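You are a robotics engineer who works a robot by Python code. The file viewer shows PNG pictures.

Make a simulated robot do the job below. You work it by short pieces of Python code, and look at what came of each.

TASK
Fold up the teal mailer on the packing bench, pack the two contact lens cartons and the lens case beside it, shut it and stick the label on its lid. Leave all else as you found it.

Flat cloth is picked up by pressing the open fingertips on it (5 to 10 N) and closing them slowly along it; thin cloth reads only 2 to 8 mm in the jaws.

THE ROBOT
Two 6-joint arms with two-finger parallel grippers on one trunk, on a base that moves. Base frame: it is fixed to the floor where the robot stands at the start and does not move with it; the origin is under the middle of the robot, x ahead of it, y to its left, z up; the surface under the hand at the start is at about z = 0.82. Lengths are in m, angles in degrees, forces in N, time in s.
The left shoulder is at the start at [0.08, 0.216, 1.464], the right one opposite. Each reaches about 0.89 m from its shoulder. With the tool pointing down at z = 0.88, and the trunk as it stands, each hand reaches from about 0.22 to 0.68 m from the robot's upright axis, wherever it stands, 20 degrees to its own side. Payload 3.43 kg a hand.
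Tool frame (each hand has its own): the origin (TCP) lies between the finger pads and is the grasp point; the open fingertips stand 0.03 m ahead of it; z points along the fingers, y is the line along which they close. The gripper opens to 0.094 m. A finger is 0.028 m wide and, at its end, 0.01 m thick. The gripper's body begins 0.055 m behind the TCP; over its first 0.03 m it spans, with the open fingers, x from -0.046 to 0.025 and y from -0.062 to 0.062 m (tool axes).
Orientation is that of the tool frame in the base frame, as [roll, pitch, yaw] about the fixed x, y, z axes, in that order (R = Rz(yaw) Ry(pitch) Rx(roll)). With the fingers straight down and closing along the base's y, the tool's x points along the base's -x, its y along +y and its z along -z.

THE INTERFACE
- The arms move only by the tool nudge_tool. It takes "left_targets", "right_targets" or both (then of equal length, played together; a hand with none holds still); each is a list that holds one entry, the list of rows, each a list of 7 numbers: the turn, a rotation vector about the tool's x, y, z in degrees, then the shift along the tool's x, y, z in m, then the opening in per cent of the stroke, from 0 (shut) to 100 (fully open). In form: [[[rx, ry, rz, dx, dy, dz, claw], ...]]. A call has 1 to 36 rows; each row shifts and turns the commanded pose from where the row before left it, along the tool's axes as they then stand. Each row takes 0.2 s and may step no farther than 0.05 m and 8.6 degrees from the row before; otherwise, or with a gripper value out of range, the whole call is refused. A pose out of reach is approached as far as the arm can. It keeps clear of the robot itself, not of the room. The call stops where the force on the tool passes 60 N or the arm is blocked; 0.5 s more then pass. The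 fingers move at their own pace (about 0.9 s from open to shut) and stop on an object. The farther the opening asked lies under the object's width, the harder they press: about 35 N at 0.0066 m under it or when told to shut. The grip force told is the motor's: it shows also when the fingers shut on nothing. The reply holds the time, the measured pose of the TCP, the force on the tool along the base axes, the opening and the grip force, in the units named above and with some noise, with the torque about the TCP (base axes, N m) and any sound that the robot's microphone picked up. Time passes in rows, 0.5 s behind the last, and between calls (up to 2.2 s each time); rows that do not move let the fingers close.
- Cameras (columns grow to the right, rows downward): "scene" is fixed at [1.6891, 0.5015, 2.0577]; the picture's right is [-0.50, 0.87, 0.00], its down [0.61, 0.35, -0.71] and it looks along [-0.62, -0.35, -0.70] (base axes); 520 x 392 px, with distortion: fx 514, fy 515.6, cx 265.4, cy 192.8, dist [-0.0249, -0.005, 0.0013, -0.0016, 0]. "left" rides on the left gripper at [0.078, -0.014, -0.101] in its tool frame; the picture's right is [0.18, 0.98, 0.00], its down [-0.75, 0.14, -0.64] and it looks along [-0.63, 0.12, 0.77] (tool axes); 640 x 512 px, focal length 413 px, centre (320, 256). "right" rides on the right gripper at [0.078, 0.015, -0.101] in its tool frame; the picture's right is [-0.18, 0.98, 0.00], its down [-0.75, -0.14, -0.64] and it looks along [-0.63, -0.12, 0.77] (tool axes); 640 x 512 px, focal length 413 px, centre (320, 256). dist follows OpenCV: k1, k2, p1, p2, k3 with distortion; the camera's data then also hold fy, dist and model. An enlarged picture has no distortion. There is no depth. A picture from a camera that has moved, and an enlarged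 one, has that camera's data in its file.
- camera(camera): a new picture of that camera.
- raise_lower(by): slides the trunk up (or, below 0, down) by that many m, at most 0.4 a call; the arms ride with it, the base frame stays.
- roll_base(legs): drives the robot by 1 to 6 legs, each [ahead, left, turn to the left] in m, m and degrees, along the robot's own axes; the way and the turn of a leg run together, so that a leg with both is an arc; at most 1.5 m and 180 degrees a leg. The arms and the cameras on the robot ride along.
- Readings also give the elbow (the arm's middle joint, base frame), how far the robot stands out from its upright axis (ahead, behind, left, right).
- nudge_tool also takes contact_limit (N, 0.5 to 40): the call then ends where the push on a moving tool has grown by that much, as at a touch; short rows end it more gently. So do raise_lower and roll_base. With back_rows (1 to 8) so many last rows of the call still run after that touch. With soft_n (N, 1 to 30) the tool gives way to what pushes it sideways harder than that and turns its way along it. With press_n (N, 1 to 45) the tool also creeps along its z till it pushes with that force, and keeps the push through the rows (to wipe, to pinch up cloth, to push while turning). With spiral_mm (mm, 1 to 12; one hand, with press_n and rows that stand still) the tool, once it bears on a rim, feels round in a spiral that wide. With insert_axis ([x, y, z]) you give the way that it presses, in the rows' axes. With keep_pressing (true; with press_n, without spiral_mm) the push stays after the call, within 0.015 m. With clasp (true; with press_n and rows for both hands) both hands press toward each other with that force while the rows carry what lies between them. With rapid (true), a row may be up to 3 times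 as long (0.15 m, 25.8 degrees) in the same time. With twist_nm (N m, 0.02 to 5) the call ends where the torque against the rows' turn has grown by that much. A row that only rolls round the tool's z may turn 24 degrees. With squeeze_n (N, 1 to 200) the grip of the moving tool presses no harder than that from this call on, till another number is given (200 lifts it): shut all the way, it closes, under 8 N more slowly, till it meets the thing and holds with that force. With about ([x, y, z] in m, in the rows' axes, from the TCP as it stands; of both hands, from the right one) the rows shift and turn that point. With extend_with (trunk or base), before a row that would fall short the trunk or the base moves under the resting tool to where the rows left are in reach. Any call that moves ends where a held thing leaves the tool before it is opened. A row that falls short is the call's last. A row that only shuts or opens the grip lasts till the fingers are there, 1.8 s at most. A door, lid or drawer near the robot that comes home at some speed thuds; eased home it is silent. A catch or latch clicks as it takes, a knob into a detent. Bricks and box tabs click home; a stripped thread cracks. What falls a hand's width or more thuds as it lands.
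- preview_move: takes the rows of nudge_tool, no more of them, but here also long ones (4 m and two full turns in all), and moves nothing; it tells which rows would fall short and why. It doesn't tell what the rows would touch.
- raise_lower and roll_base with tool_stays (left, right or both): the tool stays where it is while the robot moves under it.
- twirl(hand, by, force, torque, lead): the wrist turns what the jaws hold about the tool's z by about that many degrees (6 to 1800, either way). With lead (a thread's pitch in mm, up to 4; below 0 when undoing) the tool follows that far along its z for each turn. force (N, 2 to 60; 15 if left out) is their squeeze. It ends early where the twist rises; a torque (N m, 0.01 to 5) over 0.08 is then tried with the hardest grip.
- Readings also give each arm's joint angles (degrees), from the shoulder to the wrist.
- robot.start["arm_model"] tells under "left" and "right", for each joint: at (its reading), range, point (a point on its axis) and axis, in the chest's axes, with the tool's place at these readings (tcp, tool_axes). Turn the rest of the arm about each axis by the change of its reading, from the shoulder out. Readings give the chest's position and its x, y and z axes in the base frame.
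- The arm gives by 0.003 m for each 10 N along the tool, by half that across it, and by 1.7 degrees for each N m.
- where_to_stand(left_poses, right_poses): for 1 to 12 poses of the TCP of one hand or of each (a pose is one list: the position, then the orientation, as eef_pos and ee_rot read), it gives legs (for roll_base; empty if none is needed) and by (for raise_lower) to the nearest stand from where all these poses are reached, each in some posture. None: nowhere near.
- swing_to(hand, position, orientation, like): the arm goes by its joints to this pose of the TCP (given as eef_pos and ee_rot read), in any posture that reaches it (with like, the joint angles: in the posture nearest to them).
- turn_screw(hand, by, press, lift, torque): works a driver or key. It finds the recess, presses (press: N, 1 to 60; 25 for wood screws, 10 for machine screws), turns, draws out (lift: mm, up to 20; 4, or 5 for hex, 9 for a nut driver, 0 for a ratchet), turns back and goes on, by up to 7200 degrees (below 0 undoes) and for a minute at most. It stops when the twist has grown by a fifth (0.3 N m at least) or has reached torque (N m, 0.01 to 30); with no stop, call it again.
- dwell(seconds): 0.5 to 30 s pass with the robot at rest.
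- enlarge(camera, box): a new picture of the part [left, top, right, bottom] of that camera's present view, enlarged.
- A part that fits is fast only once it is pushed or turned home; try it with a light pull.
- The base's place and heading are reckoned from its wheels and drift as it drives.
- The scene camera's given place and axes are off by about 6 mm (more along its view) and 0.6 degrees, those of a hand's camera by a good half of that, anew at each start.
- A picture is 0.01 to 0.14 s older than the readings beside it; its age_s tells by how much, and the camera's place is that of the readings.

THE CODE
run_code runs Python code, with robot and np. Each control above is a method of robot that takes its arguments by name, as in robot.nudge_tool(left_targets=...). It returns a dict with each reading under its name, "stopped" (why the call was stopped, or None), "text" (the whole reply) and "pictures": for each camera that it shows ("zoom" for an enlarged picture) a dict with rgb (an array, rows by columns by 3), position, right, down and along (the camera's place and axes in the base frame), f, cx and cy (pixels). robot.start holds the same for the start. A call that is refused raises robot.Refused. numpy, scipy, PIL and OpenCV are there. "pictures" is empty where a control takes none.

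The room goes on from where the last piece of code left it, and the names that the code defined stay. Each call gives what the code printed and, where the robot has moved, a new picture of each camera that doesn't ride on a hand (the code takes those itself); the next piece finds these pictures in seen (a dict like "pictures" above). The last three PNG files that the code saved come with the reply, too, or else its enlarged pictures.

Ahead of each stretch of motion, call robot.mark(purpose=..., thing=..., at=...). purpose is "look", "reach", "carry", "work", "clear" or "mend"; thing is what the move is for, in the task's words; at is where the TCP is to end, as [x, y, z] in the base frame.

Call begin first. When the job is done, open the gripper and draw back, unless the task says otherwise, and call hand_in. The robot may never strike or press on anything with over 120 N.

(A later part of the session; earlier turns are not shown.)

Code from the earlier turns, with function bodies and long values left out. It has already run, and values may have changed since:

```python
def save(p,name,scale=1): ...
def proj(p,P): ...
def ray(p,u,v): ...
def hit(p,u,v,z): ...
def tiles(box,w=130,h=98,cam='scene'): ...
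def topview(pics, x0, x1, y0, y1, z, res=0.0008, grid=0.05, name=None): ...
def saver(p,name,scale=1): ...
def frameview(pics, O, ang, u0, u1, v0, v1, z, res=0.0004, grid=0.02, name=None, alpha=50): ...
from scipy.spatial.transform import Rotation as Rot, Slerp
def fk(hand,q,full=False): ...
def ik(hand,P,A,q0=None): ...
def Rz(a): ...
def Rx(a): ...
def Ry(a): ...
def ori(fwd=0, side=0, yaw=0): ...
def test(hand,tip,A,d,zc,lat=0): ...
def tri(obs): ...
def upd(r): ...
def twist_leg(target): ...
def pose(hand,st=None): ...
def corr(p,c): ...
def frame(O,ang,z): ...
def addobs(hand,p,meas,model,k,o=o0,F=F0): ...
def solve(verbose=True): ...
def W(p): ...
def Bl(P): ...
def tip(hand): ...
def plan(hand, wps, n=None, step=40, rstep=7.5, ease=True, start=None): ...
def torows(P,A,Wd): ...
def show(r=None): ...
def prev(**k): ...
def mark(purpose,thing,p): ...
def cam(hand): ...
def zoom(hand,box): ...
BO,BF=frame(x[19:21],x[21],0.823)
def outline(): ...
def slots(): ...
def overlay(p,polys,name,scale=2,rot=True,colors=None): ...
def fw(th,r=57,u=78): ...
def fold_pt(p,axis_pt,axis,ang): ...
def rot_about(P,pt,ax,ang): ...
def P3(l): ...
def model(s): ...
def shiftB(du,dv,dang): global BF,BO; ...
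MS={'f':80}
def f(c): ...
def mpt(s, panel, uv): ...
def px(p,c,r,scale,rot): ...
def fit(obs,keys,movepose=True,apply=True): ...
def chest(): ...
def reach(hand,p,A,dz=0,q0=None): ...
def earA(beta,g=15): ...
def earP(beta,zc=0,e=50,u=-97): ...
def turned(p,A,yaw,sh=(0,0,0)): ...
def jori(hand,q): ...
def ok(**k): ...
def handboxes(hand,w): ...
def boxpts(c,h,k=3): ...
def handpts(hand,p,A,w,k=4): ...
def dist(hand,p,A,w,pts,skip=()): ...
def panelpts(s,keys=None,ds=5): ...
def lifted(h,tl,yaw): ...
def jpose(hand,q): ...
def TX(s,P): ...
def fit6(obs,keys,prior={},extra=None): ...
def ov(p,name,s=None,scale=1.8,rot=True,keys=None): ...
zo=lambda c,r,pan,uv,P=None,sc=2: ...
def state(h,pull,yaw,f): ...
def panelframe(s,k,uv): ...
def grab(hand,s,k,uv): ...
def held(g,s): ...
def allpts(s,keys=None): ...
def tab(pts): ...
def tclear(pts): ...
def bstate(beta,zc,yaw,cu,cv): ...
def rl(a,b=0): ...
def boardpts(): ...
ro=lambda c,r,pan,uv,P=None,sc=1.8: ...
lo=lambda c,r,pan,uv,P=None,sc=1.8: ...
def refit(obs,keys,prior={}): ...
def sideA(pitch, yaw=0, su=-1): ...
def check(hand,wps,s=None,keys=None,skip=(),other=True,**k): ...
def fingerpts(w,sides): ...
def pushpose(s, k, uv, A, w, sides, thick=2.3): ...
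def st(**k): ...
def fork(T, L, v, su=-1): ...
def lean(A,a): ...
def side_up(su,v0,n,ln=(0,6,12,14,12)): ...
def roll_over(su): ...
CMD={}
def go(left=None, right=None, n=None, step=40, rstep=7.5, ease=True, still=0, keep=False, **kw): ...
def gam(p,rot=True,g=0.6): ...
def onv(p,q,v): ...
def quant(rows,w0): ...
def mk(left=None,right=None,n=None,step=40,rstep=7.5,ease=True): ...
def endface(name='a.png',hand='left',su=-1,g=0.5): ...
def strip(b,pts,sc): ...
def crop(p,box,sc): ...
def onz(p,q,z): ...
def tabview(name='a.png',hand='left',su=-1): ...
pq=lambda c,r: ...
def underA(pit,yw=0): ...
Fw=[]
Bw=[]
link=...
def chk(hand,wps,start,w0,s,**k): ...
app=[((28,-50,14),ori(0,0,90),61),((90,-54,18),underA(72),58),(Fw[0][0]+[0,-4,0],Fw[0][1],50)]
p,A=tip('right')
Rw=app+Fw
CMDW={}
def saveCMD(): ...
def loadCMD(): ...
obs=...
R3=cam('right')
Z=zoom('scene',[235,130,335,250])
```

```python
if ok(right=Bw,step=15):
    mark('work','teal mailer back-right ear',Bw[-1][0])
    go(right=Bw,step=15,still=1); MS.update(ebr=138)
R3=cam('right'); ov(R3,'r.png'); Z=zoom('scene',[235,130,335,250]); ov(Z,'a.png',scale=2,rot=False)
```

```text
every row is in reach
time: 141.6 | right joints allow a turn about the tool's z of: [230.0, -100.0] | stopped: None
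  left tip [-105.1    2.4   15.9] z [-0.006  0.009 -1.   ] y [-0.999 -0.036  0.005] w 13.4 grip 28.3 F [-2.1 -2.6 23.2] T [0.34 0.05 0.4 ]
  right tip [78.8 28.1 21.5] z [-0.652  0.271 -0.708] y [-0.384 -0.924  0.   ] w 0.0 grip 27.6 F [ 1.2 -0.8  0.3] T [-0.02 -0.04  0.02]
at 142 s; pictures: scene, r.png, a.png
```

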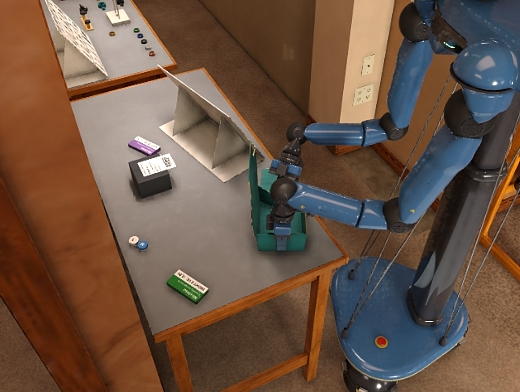

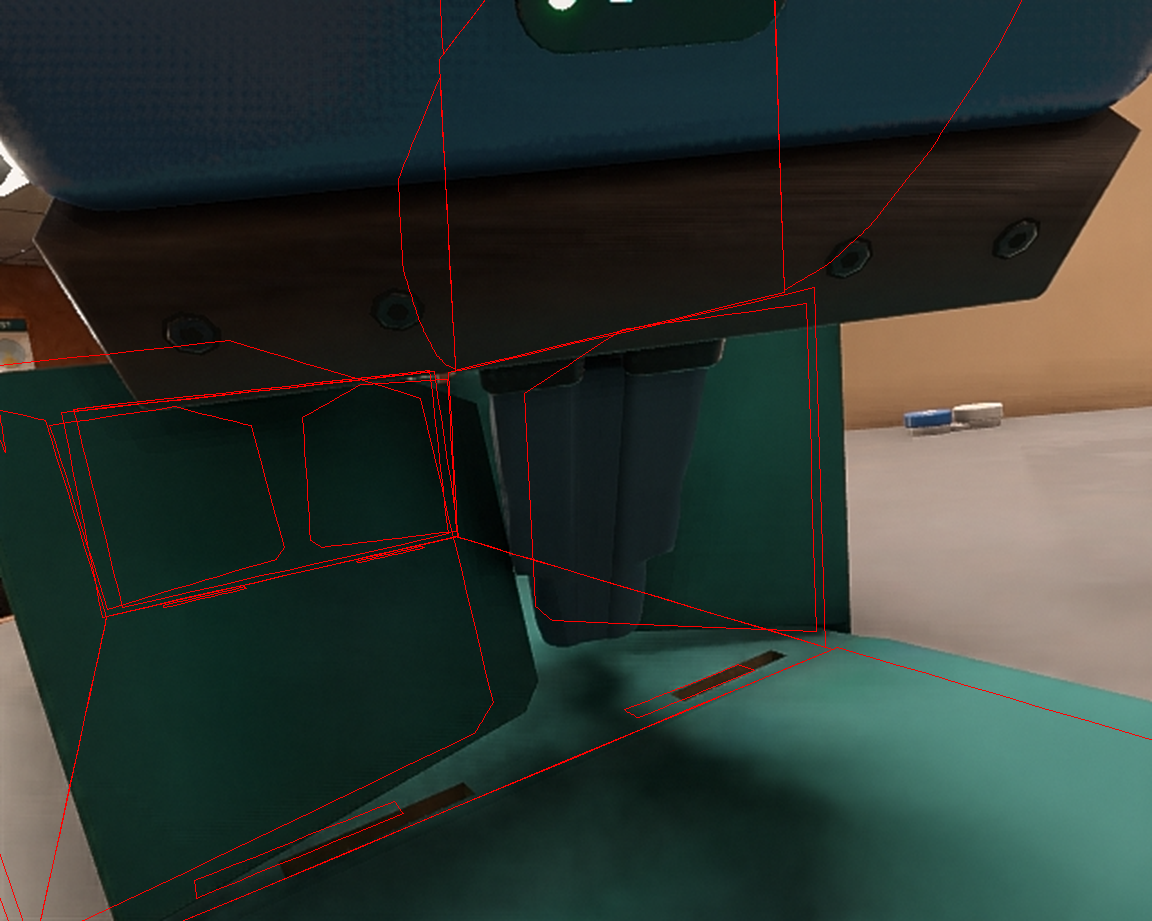

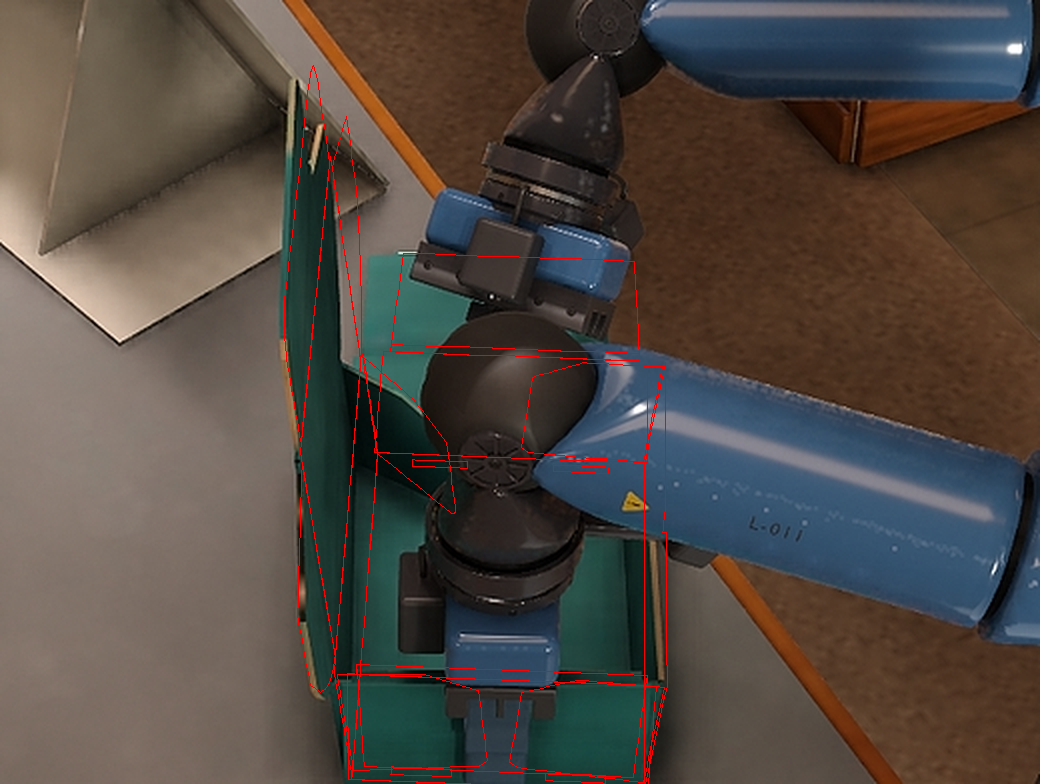

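```python
saveCMD(); MS['ebr']=128
obs=[ro(463,783,'base',(99.7,-22.1)),ro(475,794,'base',(104.3,-22.1)),ro(671,692,'base',(99.7,22.1)),ro(683,701,'base',(104.3,22.1)),ro(773,651,'base',(99.7,50.7)),ro(788,657,'base',(104.3,50.7)),
     zo(345,775,'base',(-109.5,70.4,-1)),zo(643,782,'base',(-109.5,-70.4,-1)),zo(388,372+0,'ebr',(146,139)) ]
refit(obs[:-1],[]); loadCMD()
p,A=tip('right'); print(np.round(p,1))
for ph in(120,125,130,135,140):
    print(ph,np.round(pushpose(st(ebr=ph,b=84.3),'ebr',(105.5+48,69+19),A,0,[-1]),1))
ov(Z,'a.png',scale=2,rot=False); ov(R3,'r.png')
```

```text
{'du': 5.8, 'dv': 6.0, 'yaw': 2.1} res [ 0.4 -0.9  0.4 -1.  -0.3 -1.1 -1.  -0.7 -0.7 -0.5 -1.1 -0.3 -0.1  3.
  0.1  1.3]
moved by [3.2 6.  0. ]
[76.4 19.3 21.5]
120 [90.1 20.  23.6]
125 [86.  21.4 23.5]
130 [82.  23.2 23.3]
135 [78.1 25.3 23.1]
140 [74.4 27.9 22.8]
at 142 s; pictures: a.png, r.png
```

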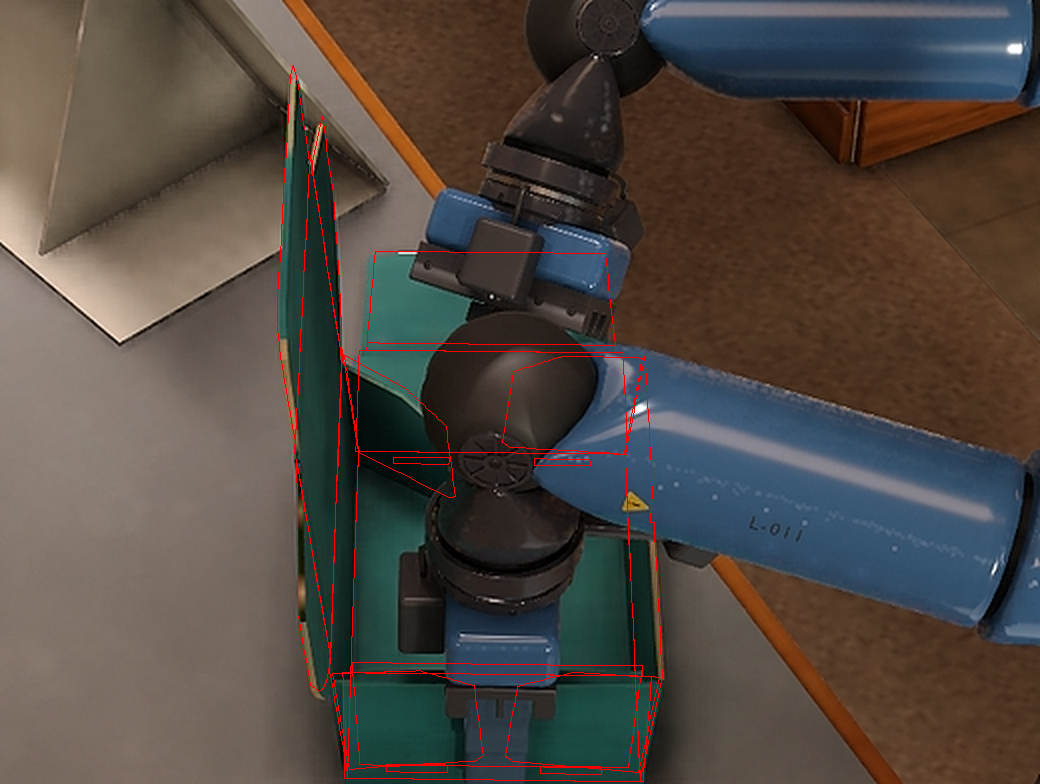

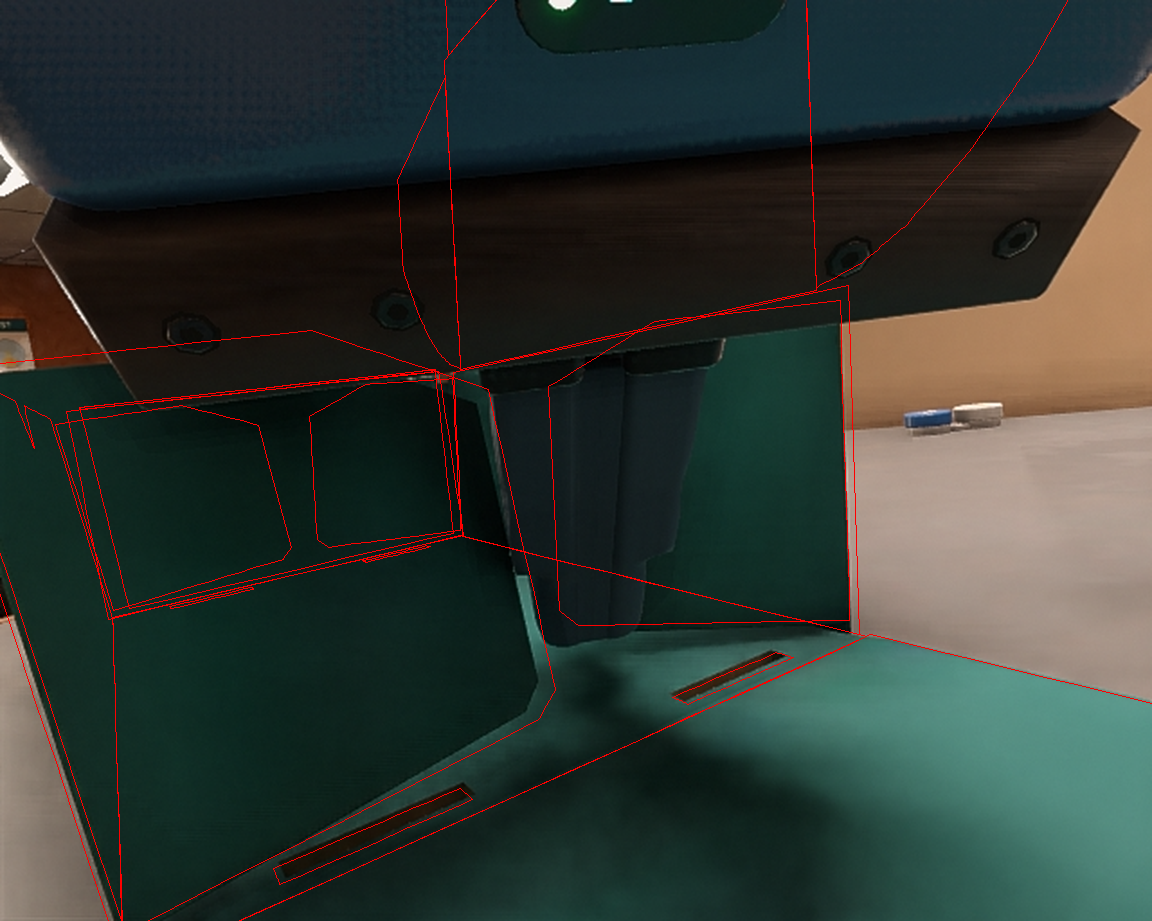

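```python
saveCMD(); shiftB(-2,0,0); loadCMD(); MS.update(ebr=86,efr=92,f=84.5)
A45=ori(0,-45); p,A=tip('right')
mid=Slerp([0,1],Rot.from_matrix([underA(45,-14),A45]))(0.45).as_matrix()
Rw=[((104,12,27),underA(45,-21),0),((138,4,32),underA(45,-14),0),((208,-22,38),mid,0),((277,-42,10),A45,0)]
check('right',Rw,step=28,keys=['b','lid','wr','f','efr','sr','ir','base']); ok(right=Rw,step=28)
b_=fork((146,74),(122,110),0,1)
Sw=side_up(1,-42,'r')+[(b_[0],lean(b_[1],5),b_[2]),fork((109.5,58),(82,101),0,1)]
chk('right',Sw,(np.array(Rw[-1][0],float),A45),0,MS,step=18,keys=['b','lid','wr','f','efr','ebr','base'])
for w in Sw: print(np.round(w[0]),np.round(w[1][:,2],2),round(w[2]),reach('right',w[0],w[1]))
```

```text
right box [(-1, 'finger'), (0, 'finger'), (10, 'finger'), (23, 'finger'), (24, 'finger'), (25, 'finger'), (26, 'finger'), (26, 'finger'), (26, 'finger'), (25, 'finger'), (22, 'finger'), (18, 'finger'), (14, 'finger'), (16, 'finger'), (17, 'finger')]
   board 65 bench 14 other hand (129, 'finger')
every row is in reach
right box [(162, 'finger'), (162, 'finger'), (163, 'finger'), (153, 'finger'), (137, 'finger'), (130, 'finger'), (129, 'finger'), (130, 'finger'), (128, 'finger'), (121, 'finger'), (114, 'finger'), (105, 'finger'), (96, 'finger'), (87, 'finger'), (77, 'finger'), (71, 'finger'), (60, 'finger'), (42, 'finger'), (25, 'finger'), (9, 'finger'), (0, 'finger')]
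   board 63 bench 11 other hand (121, 'finger')
[278 -42 -14] [-0.71  0.   -0.71] 0 [  34    6   79   40 -107  -25] e0 elbow [ 289 -314  216] wrist [444 -42 152]
[268 -42 -30] [-0.71  0.   -0.71] 0 [  32    6   77   40 -104  -26] e0 elbow [ 287 -315  216] wrist [434 -42 136]
[250 -42 -34] [-0.71  0.   -0.71] 0 [  30    4   77   40 -102  -25] e0 elbow [ 281 -320  215] wrist [416 -42 132]
[246. -42. -24.] [-0.71  0.   -0.71] 0 [  29    4   80   41 -103  -23] e0 elbow [ 279 -324  214] wrist [412 -42 142]
[245. -42.  17.] [-0.7  0.1 -0.7] 0 [  31   -1   93   44 -104  -18] e0 elbow [ 267 -351  210] wrist [410 -67 182]
[230. -29.  63.] [-0.69  0.21 -0.69] 0 [  29   -4  104   47 -103  -10] e0 elbow [ 258 -368  209] wrist [392 -78 225]
[199. -17.  99.] [-0.72  0.24 -0.65] 0 [  25   -4  109   51 -101   -3] e0 elbow [ 256 -370  209] wrist [369 -74 252]
[168.  -4. 120.] [-0.77  0.21 -0.6 ] 0 [  20   -2  108   54 -101    3] e0 elbow [ 260 -356  209] wrist [349 -53 261]
[134.   0.  92.] [-0.83  0.09 -0.55] 43 [  16    1   97   57 -100    1] e0 elbow [ 263 -333  212] wrist [329 -21 222]
[96.  0. 80.] [-0.84  0.   -0.54] 51 [ 10   4  91  58 -98   1] e0 elbow [ 260 -318  214] wrist [294   0 206]
at 142 s; pictures: scene
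```

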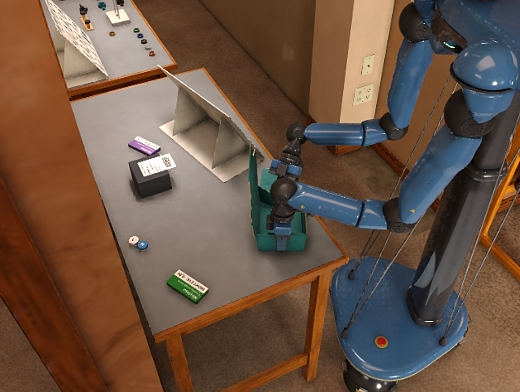

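```python
Rw[0]=((104,17,27),underA(45,-21),0)
if ok(right=Rw,step=28):
    mark('reach','teal mailer right side panel',Rw[-1][0])
    go(right=Rw,step=28)
R3=cam('right'); ov(R3,'r.png'); Z=zoom('scene',[235,130,335,250]); ov(Z,'a.png',scale=2,rot=False)
```

```text
every row is in reach
time: 145.4 | right joints allow a turn about the tool's z of: [190.0, -150.0] | stopped: None
  left tip [-106.4    0.4   15.7] z [-0.003  0.009 -1.   ] y [-1.     0.001  0.003] w 13.4 grip 27.4 F [-0.7 -2.6 24.3] T [0.33 0.05 0.33]
  right tip [276.4 -43.2  11. ] z [-0.706  0.003 -0.708] y [-0.708  0.003  0.706] w 0.0 grip 26.9 F [-0.3  0.4  0.5] T [ 0.01  0.03 -0.02]
at 145 s; pictures: scene, r.png, a.png
```

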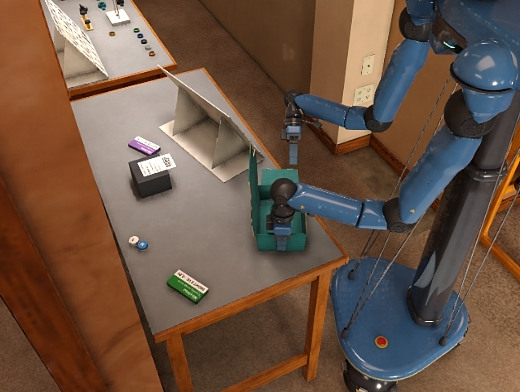

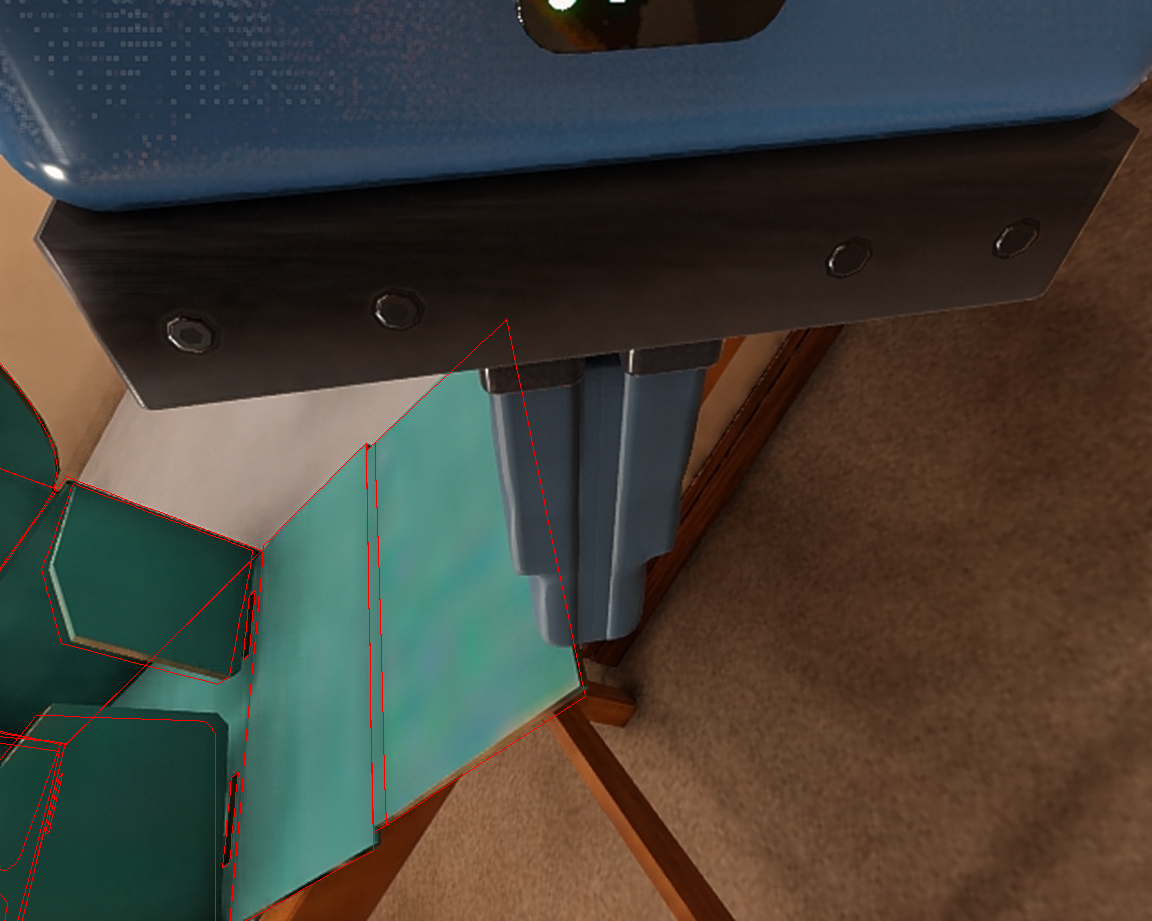

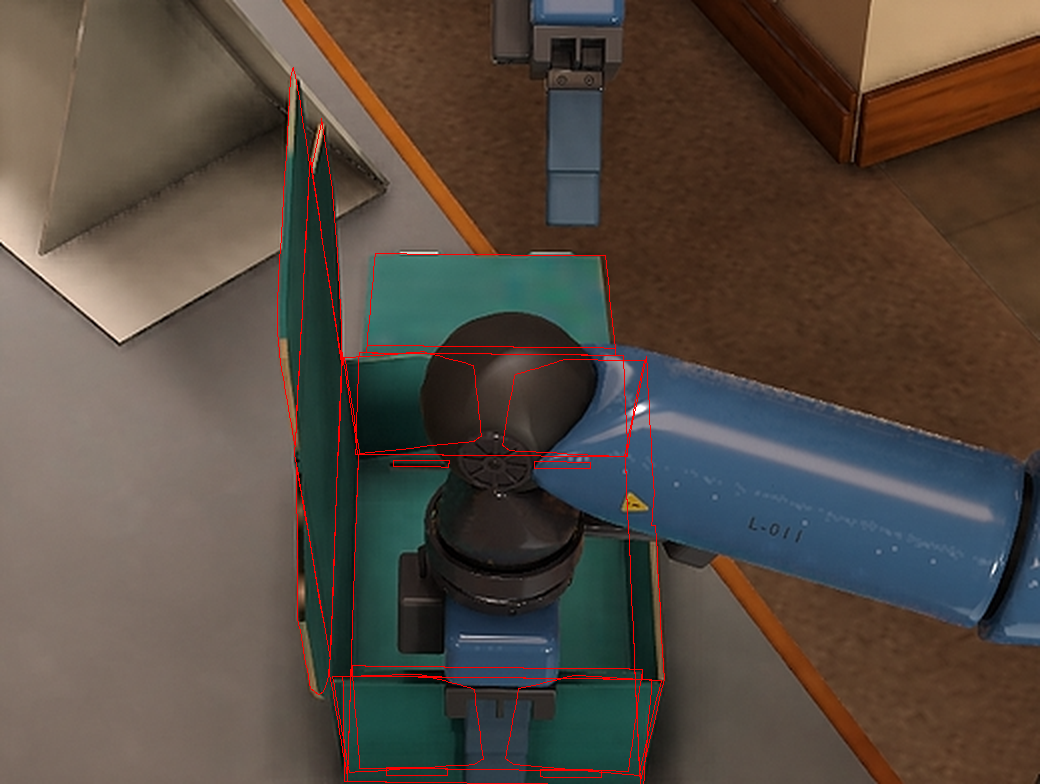

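```python
MS.update(ebr=86,efr=88,f=86.5)
Sw[-1]=fork((109,58),(82,101),0,1)
if ok(right=Sw,step=18):
    mark('work','teal mailer right side wall',Sw[-1][0])
    go(right=Sw,step=18,still=1); MS.update(sr=90,tr=22,ir=21,ebr=90,efr=90)
R3=cam('right'); ov(R3,'r.png'); Z=zoom('scene',[235,130,335,250]); ov(Z,'a.png',scale=2,rot=False)
```

```text
every row is in reach
time: 150.0 | right joints allow a turn about the tool's z of: [170.0, -170.0] | stopped: None
  left tip [-106.5    0.6   15.5] z [-0.003  0.009 -1.   ] y [-1.     0.003  0.003] w 13.4 grip 28.2 F [-0.9 -0.6 23.8] T [-0.2   0.07  0.3 ]
  right tip [95.8  1.  79.7] z [-0.851 -0.003 -0.525] y [-0.525  0.     0.851] w 50.3 grip 0.2 F [2.7 0.5 1.7] T [ 0.02  0.08 -0.05]
at 150 s; pictures: scene, r.png, a.png
```

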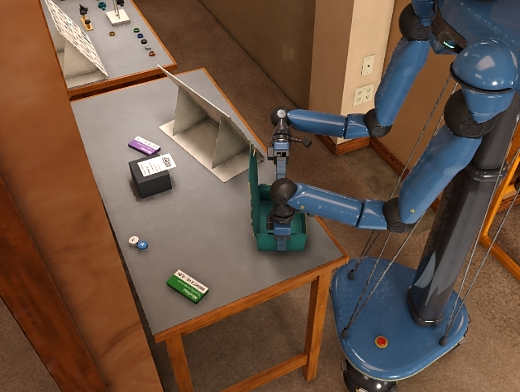

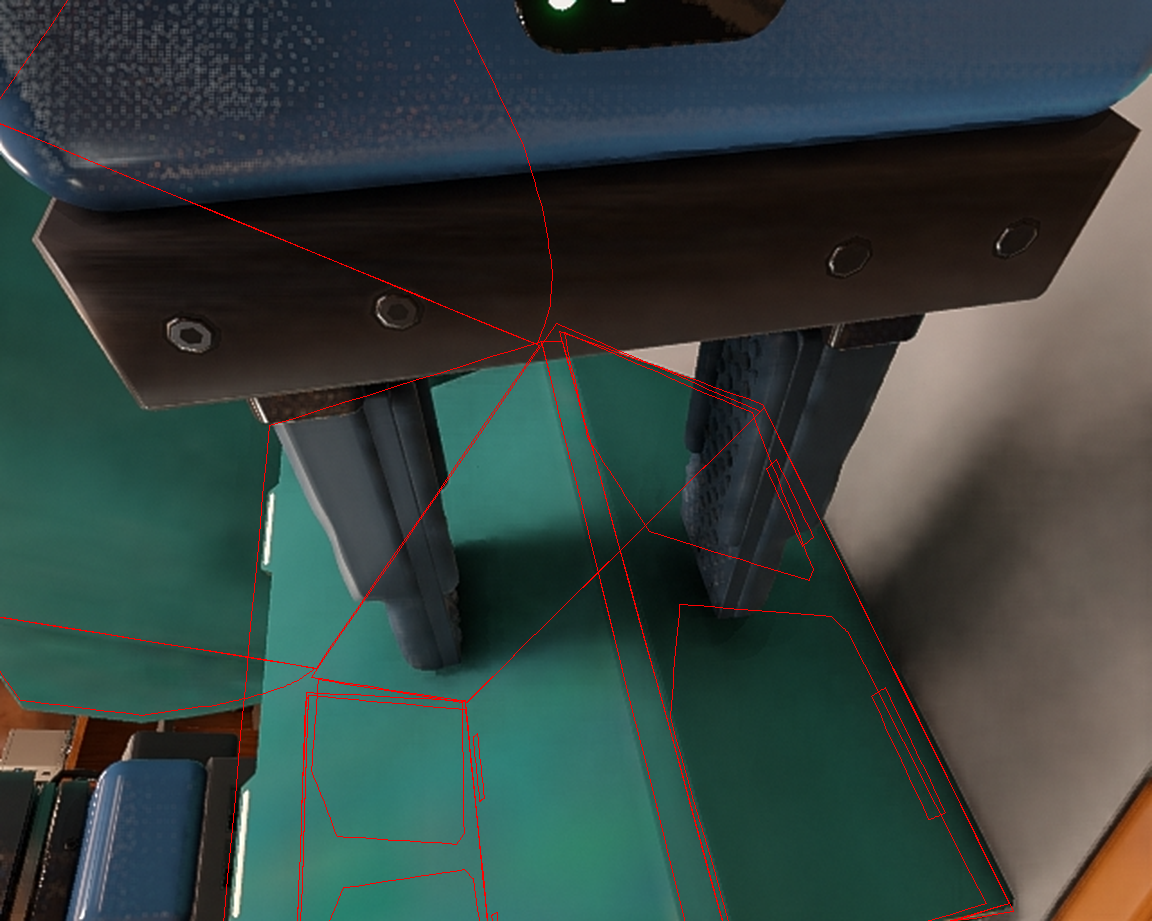

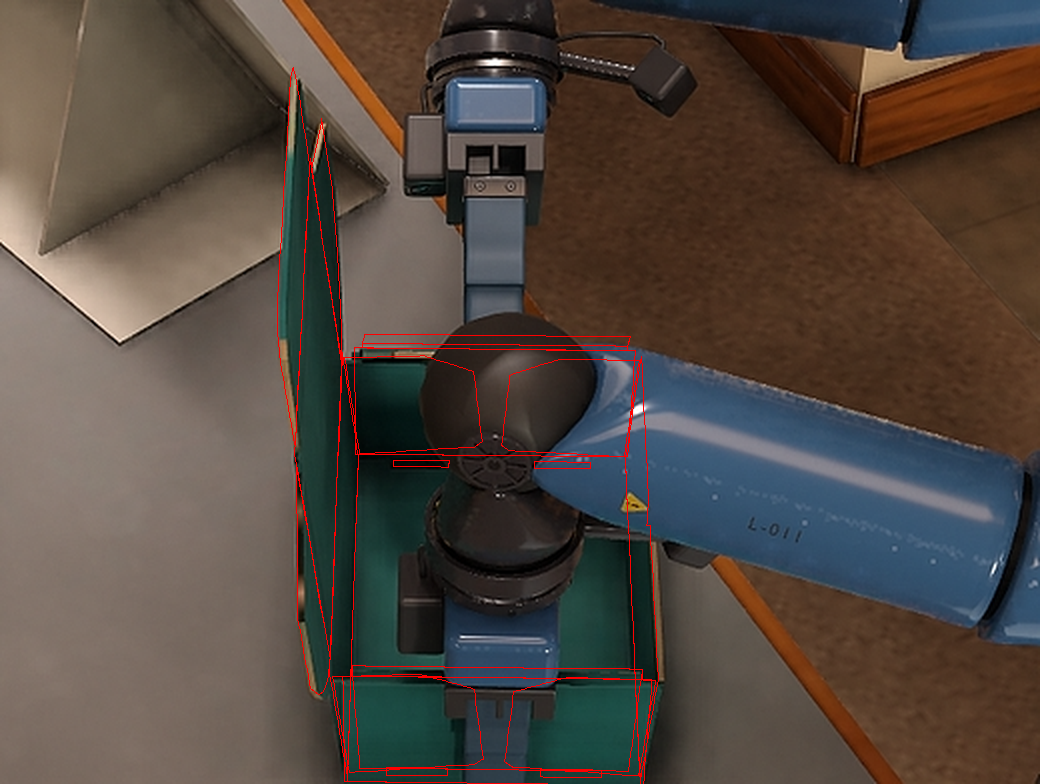

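```python
Ro=[fork((108,56),(64.2,88.5),0,1),fork((108.3,50),(56.5,69.1),0,1),fork((110,44),(57,48.9),0,1),fork((110.3,31),(65.7,31),0,1),fork((110.5,18),(80.7,18),0,1),fork((111,10),(92,10),0,1),fork((111.3,6),(100.3,6),0,1)]
check('right',Ro,keys=['b','lid','wr','f','base'],step=9,rstep=6)
print([round(r_[6]*.94,1) for r_ in mk(right=Ro,step=9,rstep=6)['right_targets'][0]])
if ok(right=Ro,step=9,rstep=6):
    mark('work','teal mailer right side wall',Ro[-1][0])
    r=go(right=Ro,step=9,rstep=6,still=2,keep=True); MS.update(sr=90,tr=82,ir=98); print(r['text'][:200])
R3=cam('right'); ov(R3,'r.png'); b=tabview('a.png','right',1); endface('b.png','right',1);
```

```text
right box [(35, 'box'), (35, 'box'), (35, 'box'), (36, 'box'), (36, 'box'), (36, 'box'), (36, 'box'), (36, 'box'), (36, 'box'), (36, 'box'), (36, 'box'), (35, 'box'), (30, 'finger'), (22, 'finger'), (15, 'finger'), (9, 'finger'), (6, 'finger')]
   board 72 bench 8 other hand (70, 'body')
[50.8, 50.8, 50.8, 54.2, 54.2, 54.2, 54.2, 54.2, 54.2, 54.2, 48.4, 43.3, 35.0, 26.4, 16.7, 11.0]
every row is in reach
time: 154.2 | right joints allow a turn about the tool's z of: [150.0, -190.0] | stopped: None
  left tip [-107.1    0.7   15.1] z [-0.002  0.009 -1.   ] y [-1.     0.003  0.002] w 12.9 grip 28.4 F [-1.4  2.4 21.5] T [-0.22  0.04  0.28]
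  right tip [100.3   1.5  13.6] z [-0.012  0.01  -1.   ] y [-1.    -0.002  0.012] w 17.2 grip 17.1 F [-6.2 -0.1 21.6] T [-0.01  0.47  0.06]
time: 154.2
left_eef_pos: [0.8012, 0.0532, 0.8681]
left_ee_rot: [179.9, 0.5, 118.4]
left_wrist_force: [2.4, -1.4, 21.5]
left_mean force: [1.68, -2.57, 21.26]
left_ft_torque: [0.21, 0.07, 0.28]
left_wi
at 154 s; pictures: scene, r.png, a.png, b.png
```

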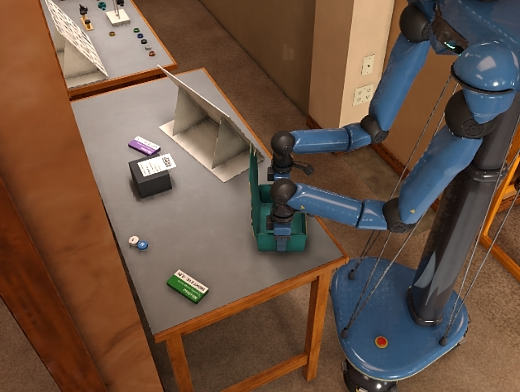

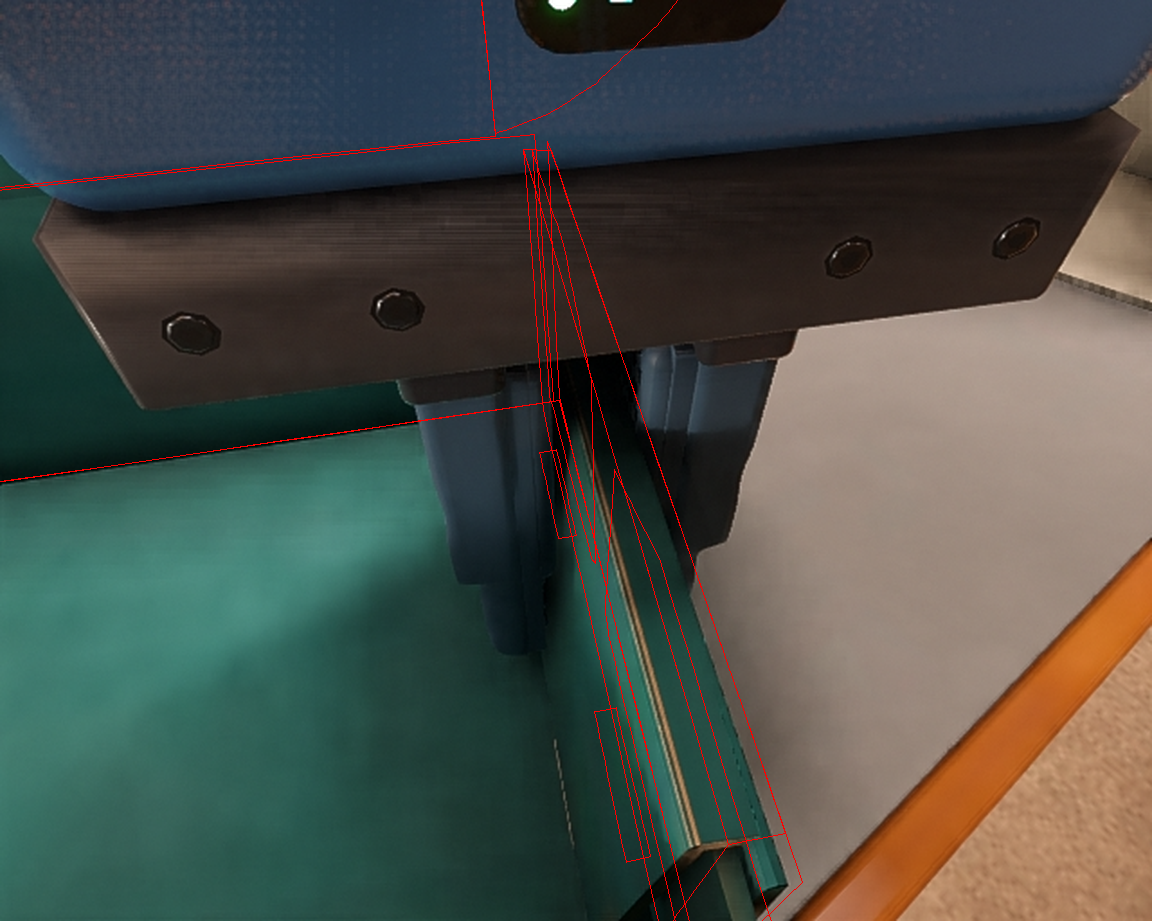

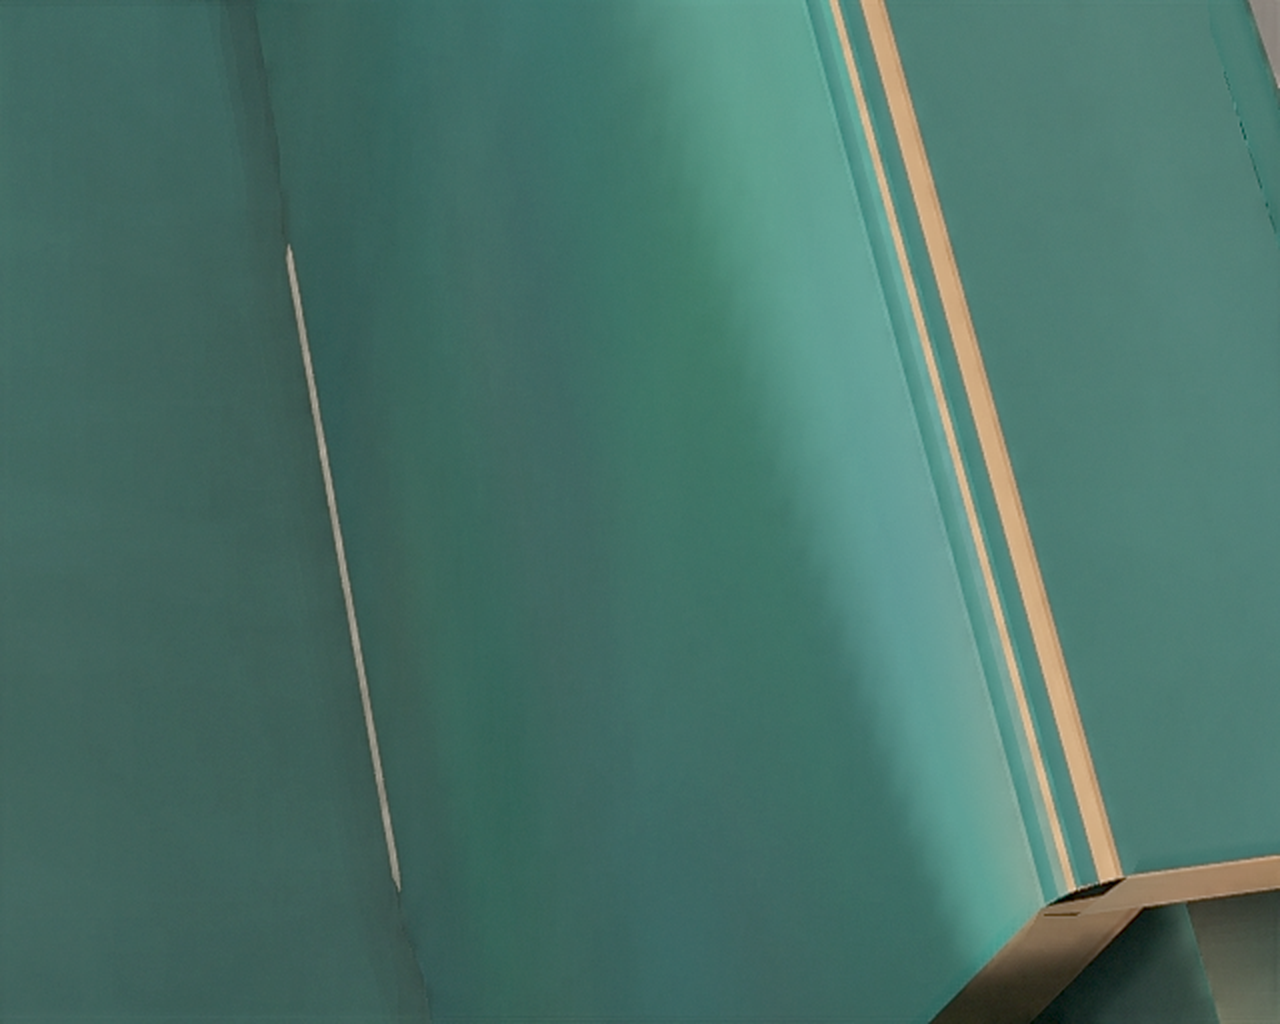

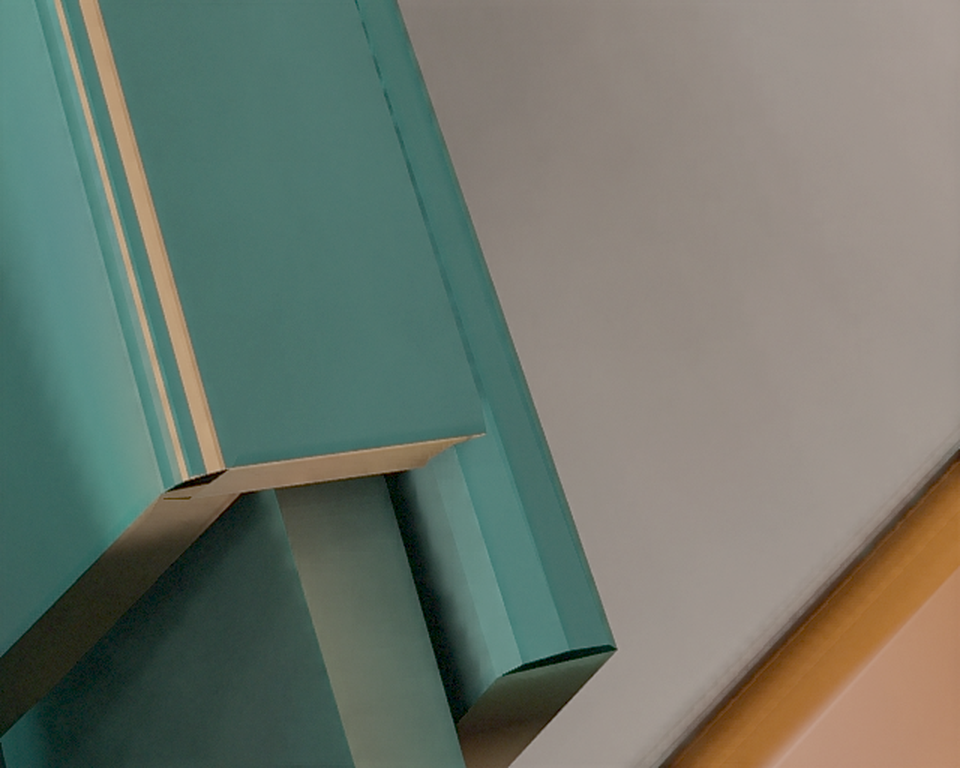

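```python
mark('work','teal mailer right side wall',(105,0,14))
r=go(right=[((105,0,14.5),ori(),11),((105,0,14.5),ori(),6)],n=3,ease=False,still=3,keep=True)
R3=cam('right'); ov(R3,'r.png'); b=tabview('a.png','right',1); endface('b.png','right',1);
```

```text
time: 155.5 | right joints allow a turn about the tool's z of: [150.0, -190.0] | stopped: None
  left tip [-106.9    0.8   15.1] z [-0.005  0.01  -1.   ] y [-1.     0.005  0.005] w 12.9 grip 27.6 F [-3.  -1.8 23.2] T [-0.08  0.11  0.26]
  right tip [103.    0.3  14.4] z [ 0.004  0.009 -1.   ] y [-1.     0.001 -0.003] w 12.7 grip 31.9 F [-0.   0.6  5.8] T [0.16 0.09 0.13]
at 156 s; pictures: scene, r.png, a.png, b.png
```

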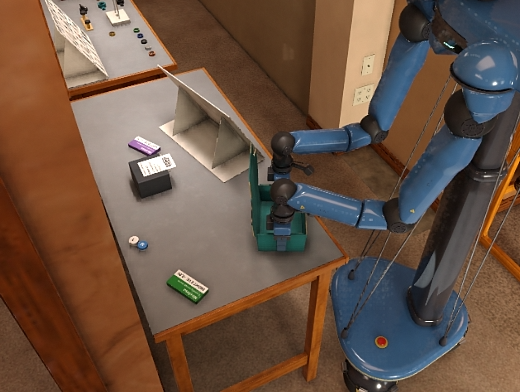

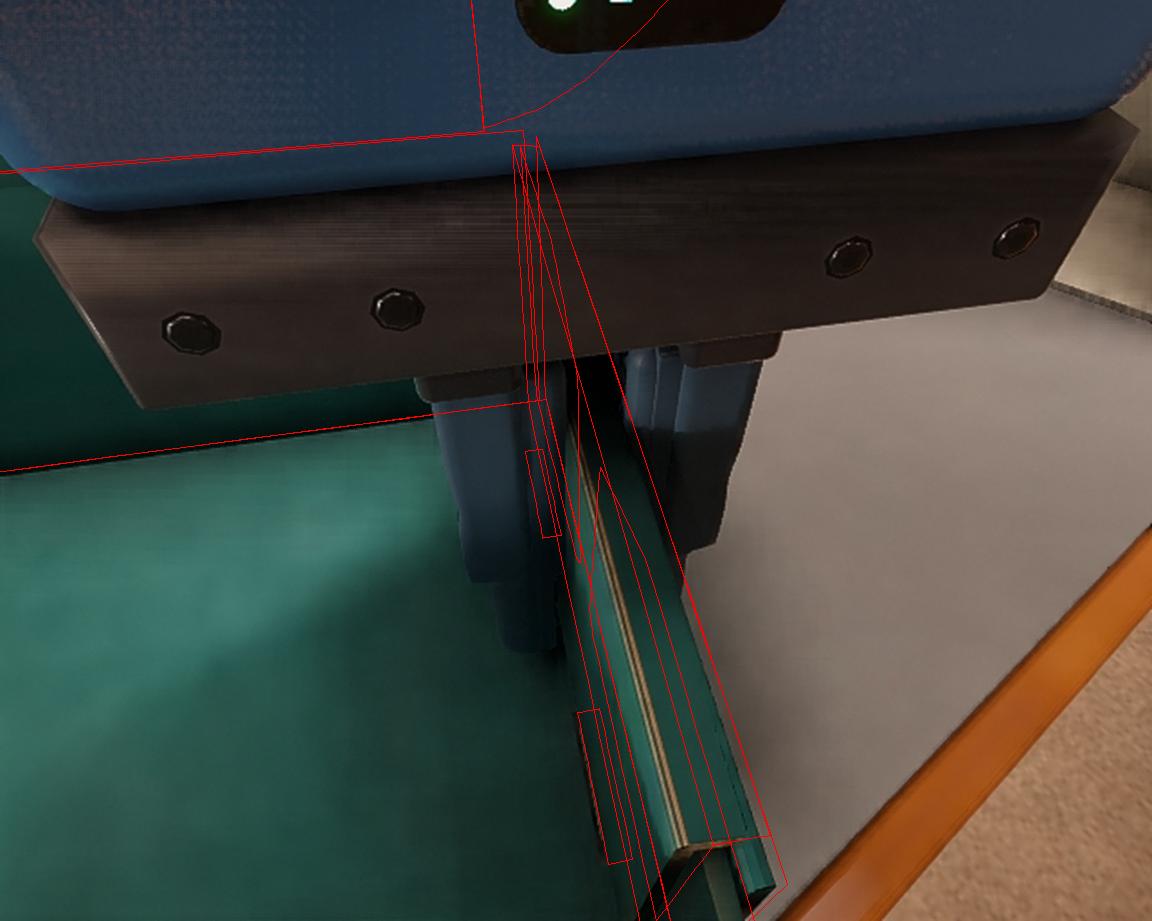

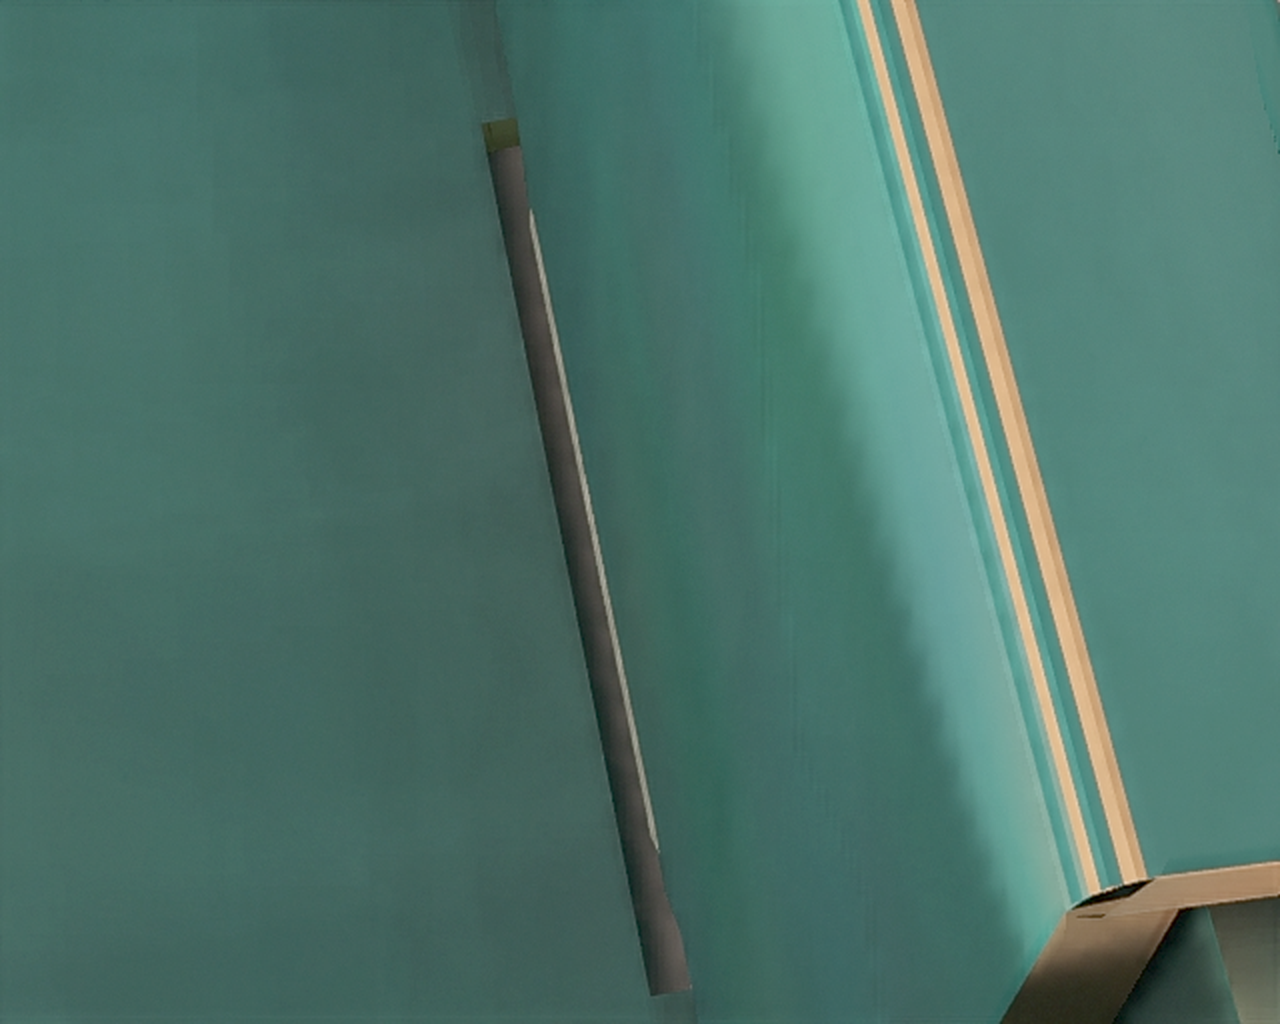

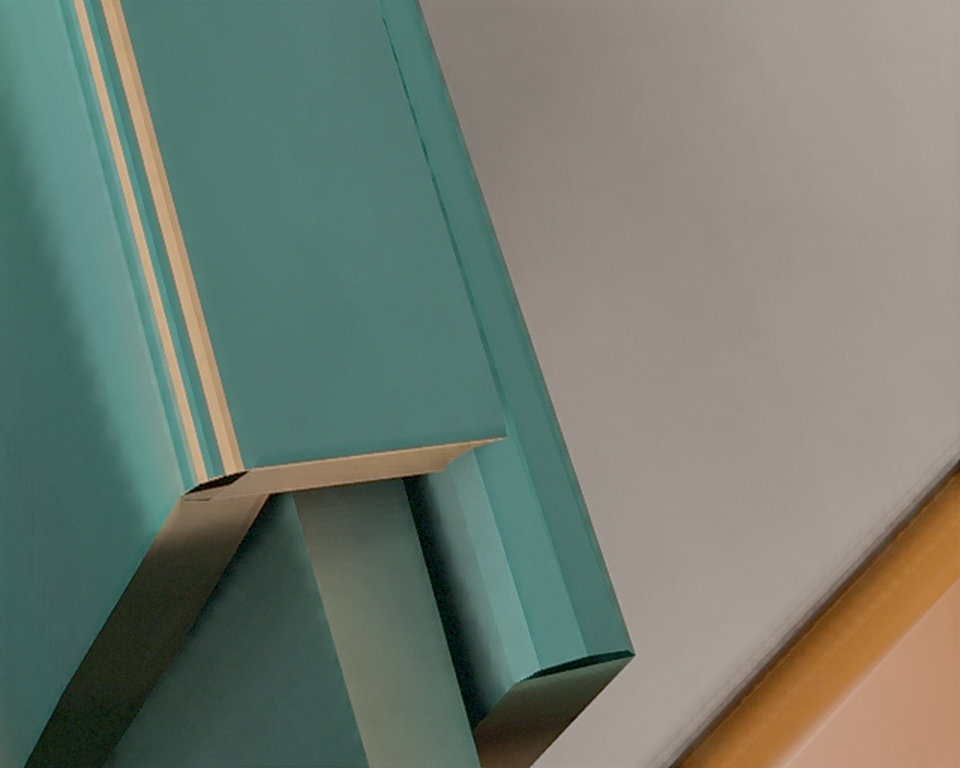

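```python
pq=lambda c,r:px(b,c,r,2,1)
for nm,q in dict(slot_far_top=(484,124),slot_near=(652,996)).items(): print(nm,np.round(onz(b,pq(*q),0),2))
for h in(-2,0,2):
    Q=[onz(b,pq(*q),h) for q in[(531,208),(658,851)]]; print(h,np.round(Q,1).tolist(),round((Q[0][1]+Q[1][1])/2,2))
bl=tabview('a.png','left',-1)
```

```text
slot_far_top [ 98.51 -21.78   0.  ]
slot_near [ 98.45 -50.64   0.  ]
-2 [[99.8, -24.4, -2.0], [99.7, -46.1, -2.0]] -35.23
0 [[99.6, -25.1, 0.0], [99.5, -46.5, 0.0]] -35.82
2 [[99.4, -25.8, 2.0], [99.4, -47.0, 2.0]] -36.42
at 156 s; pictures: a.png
```

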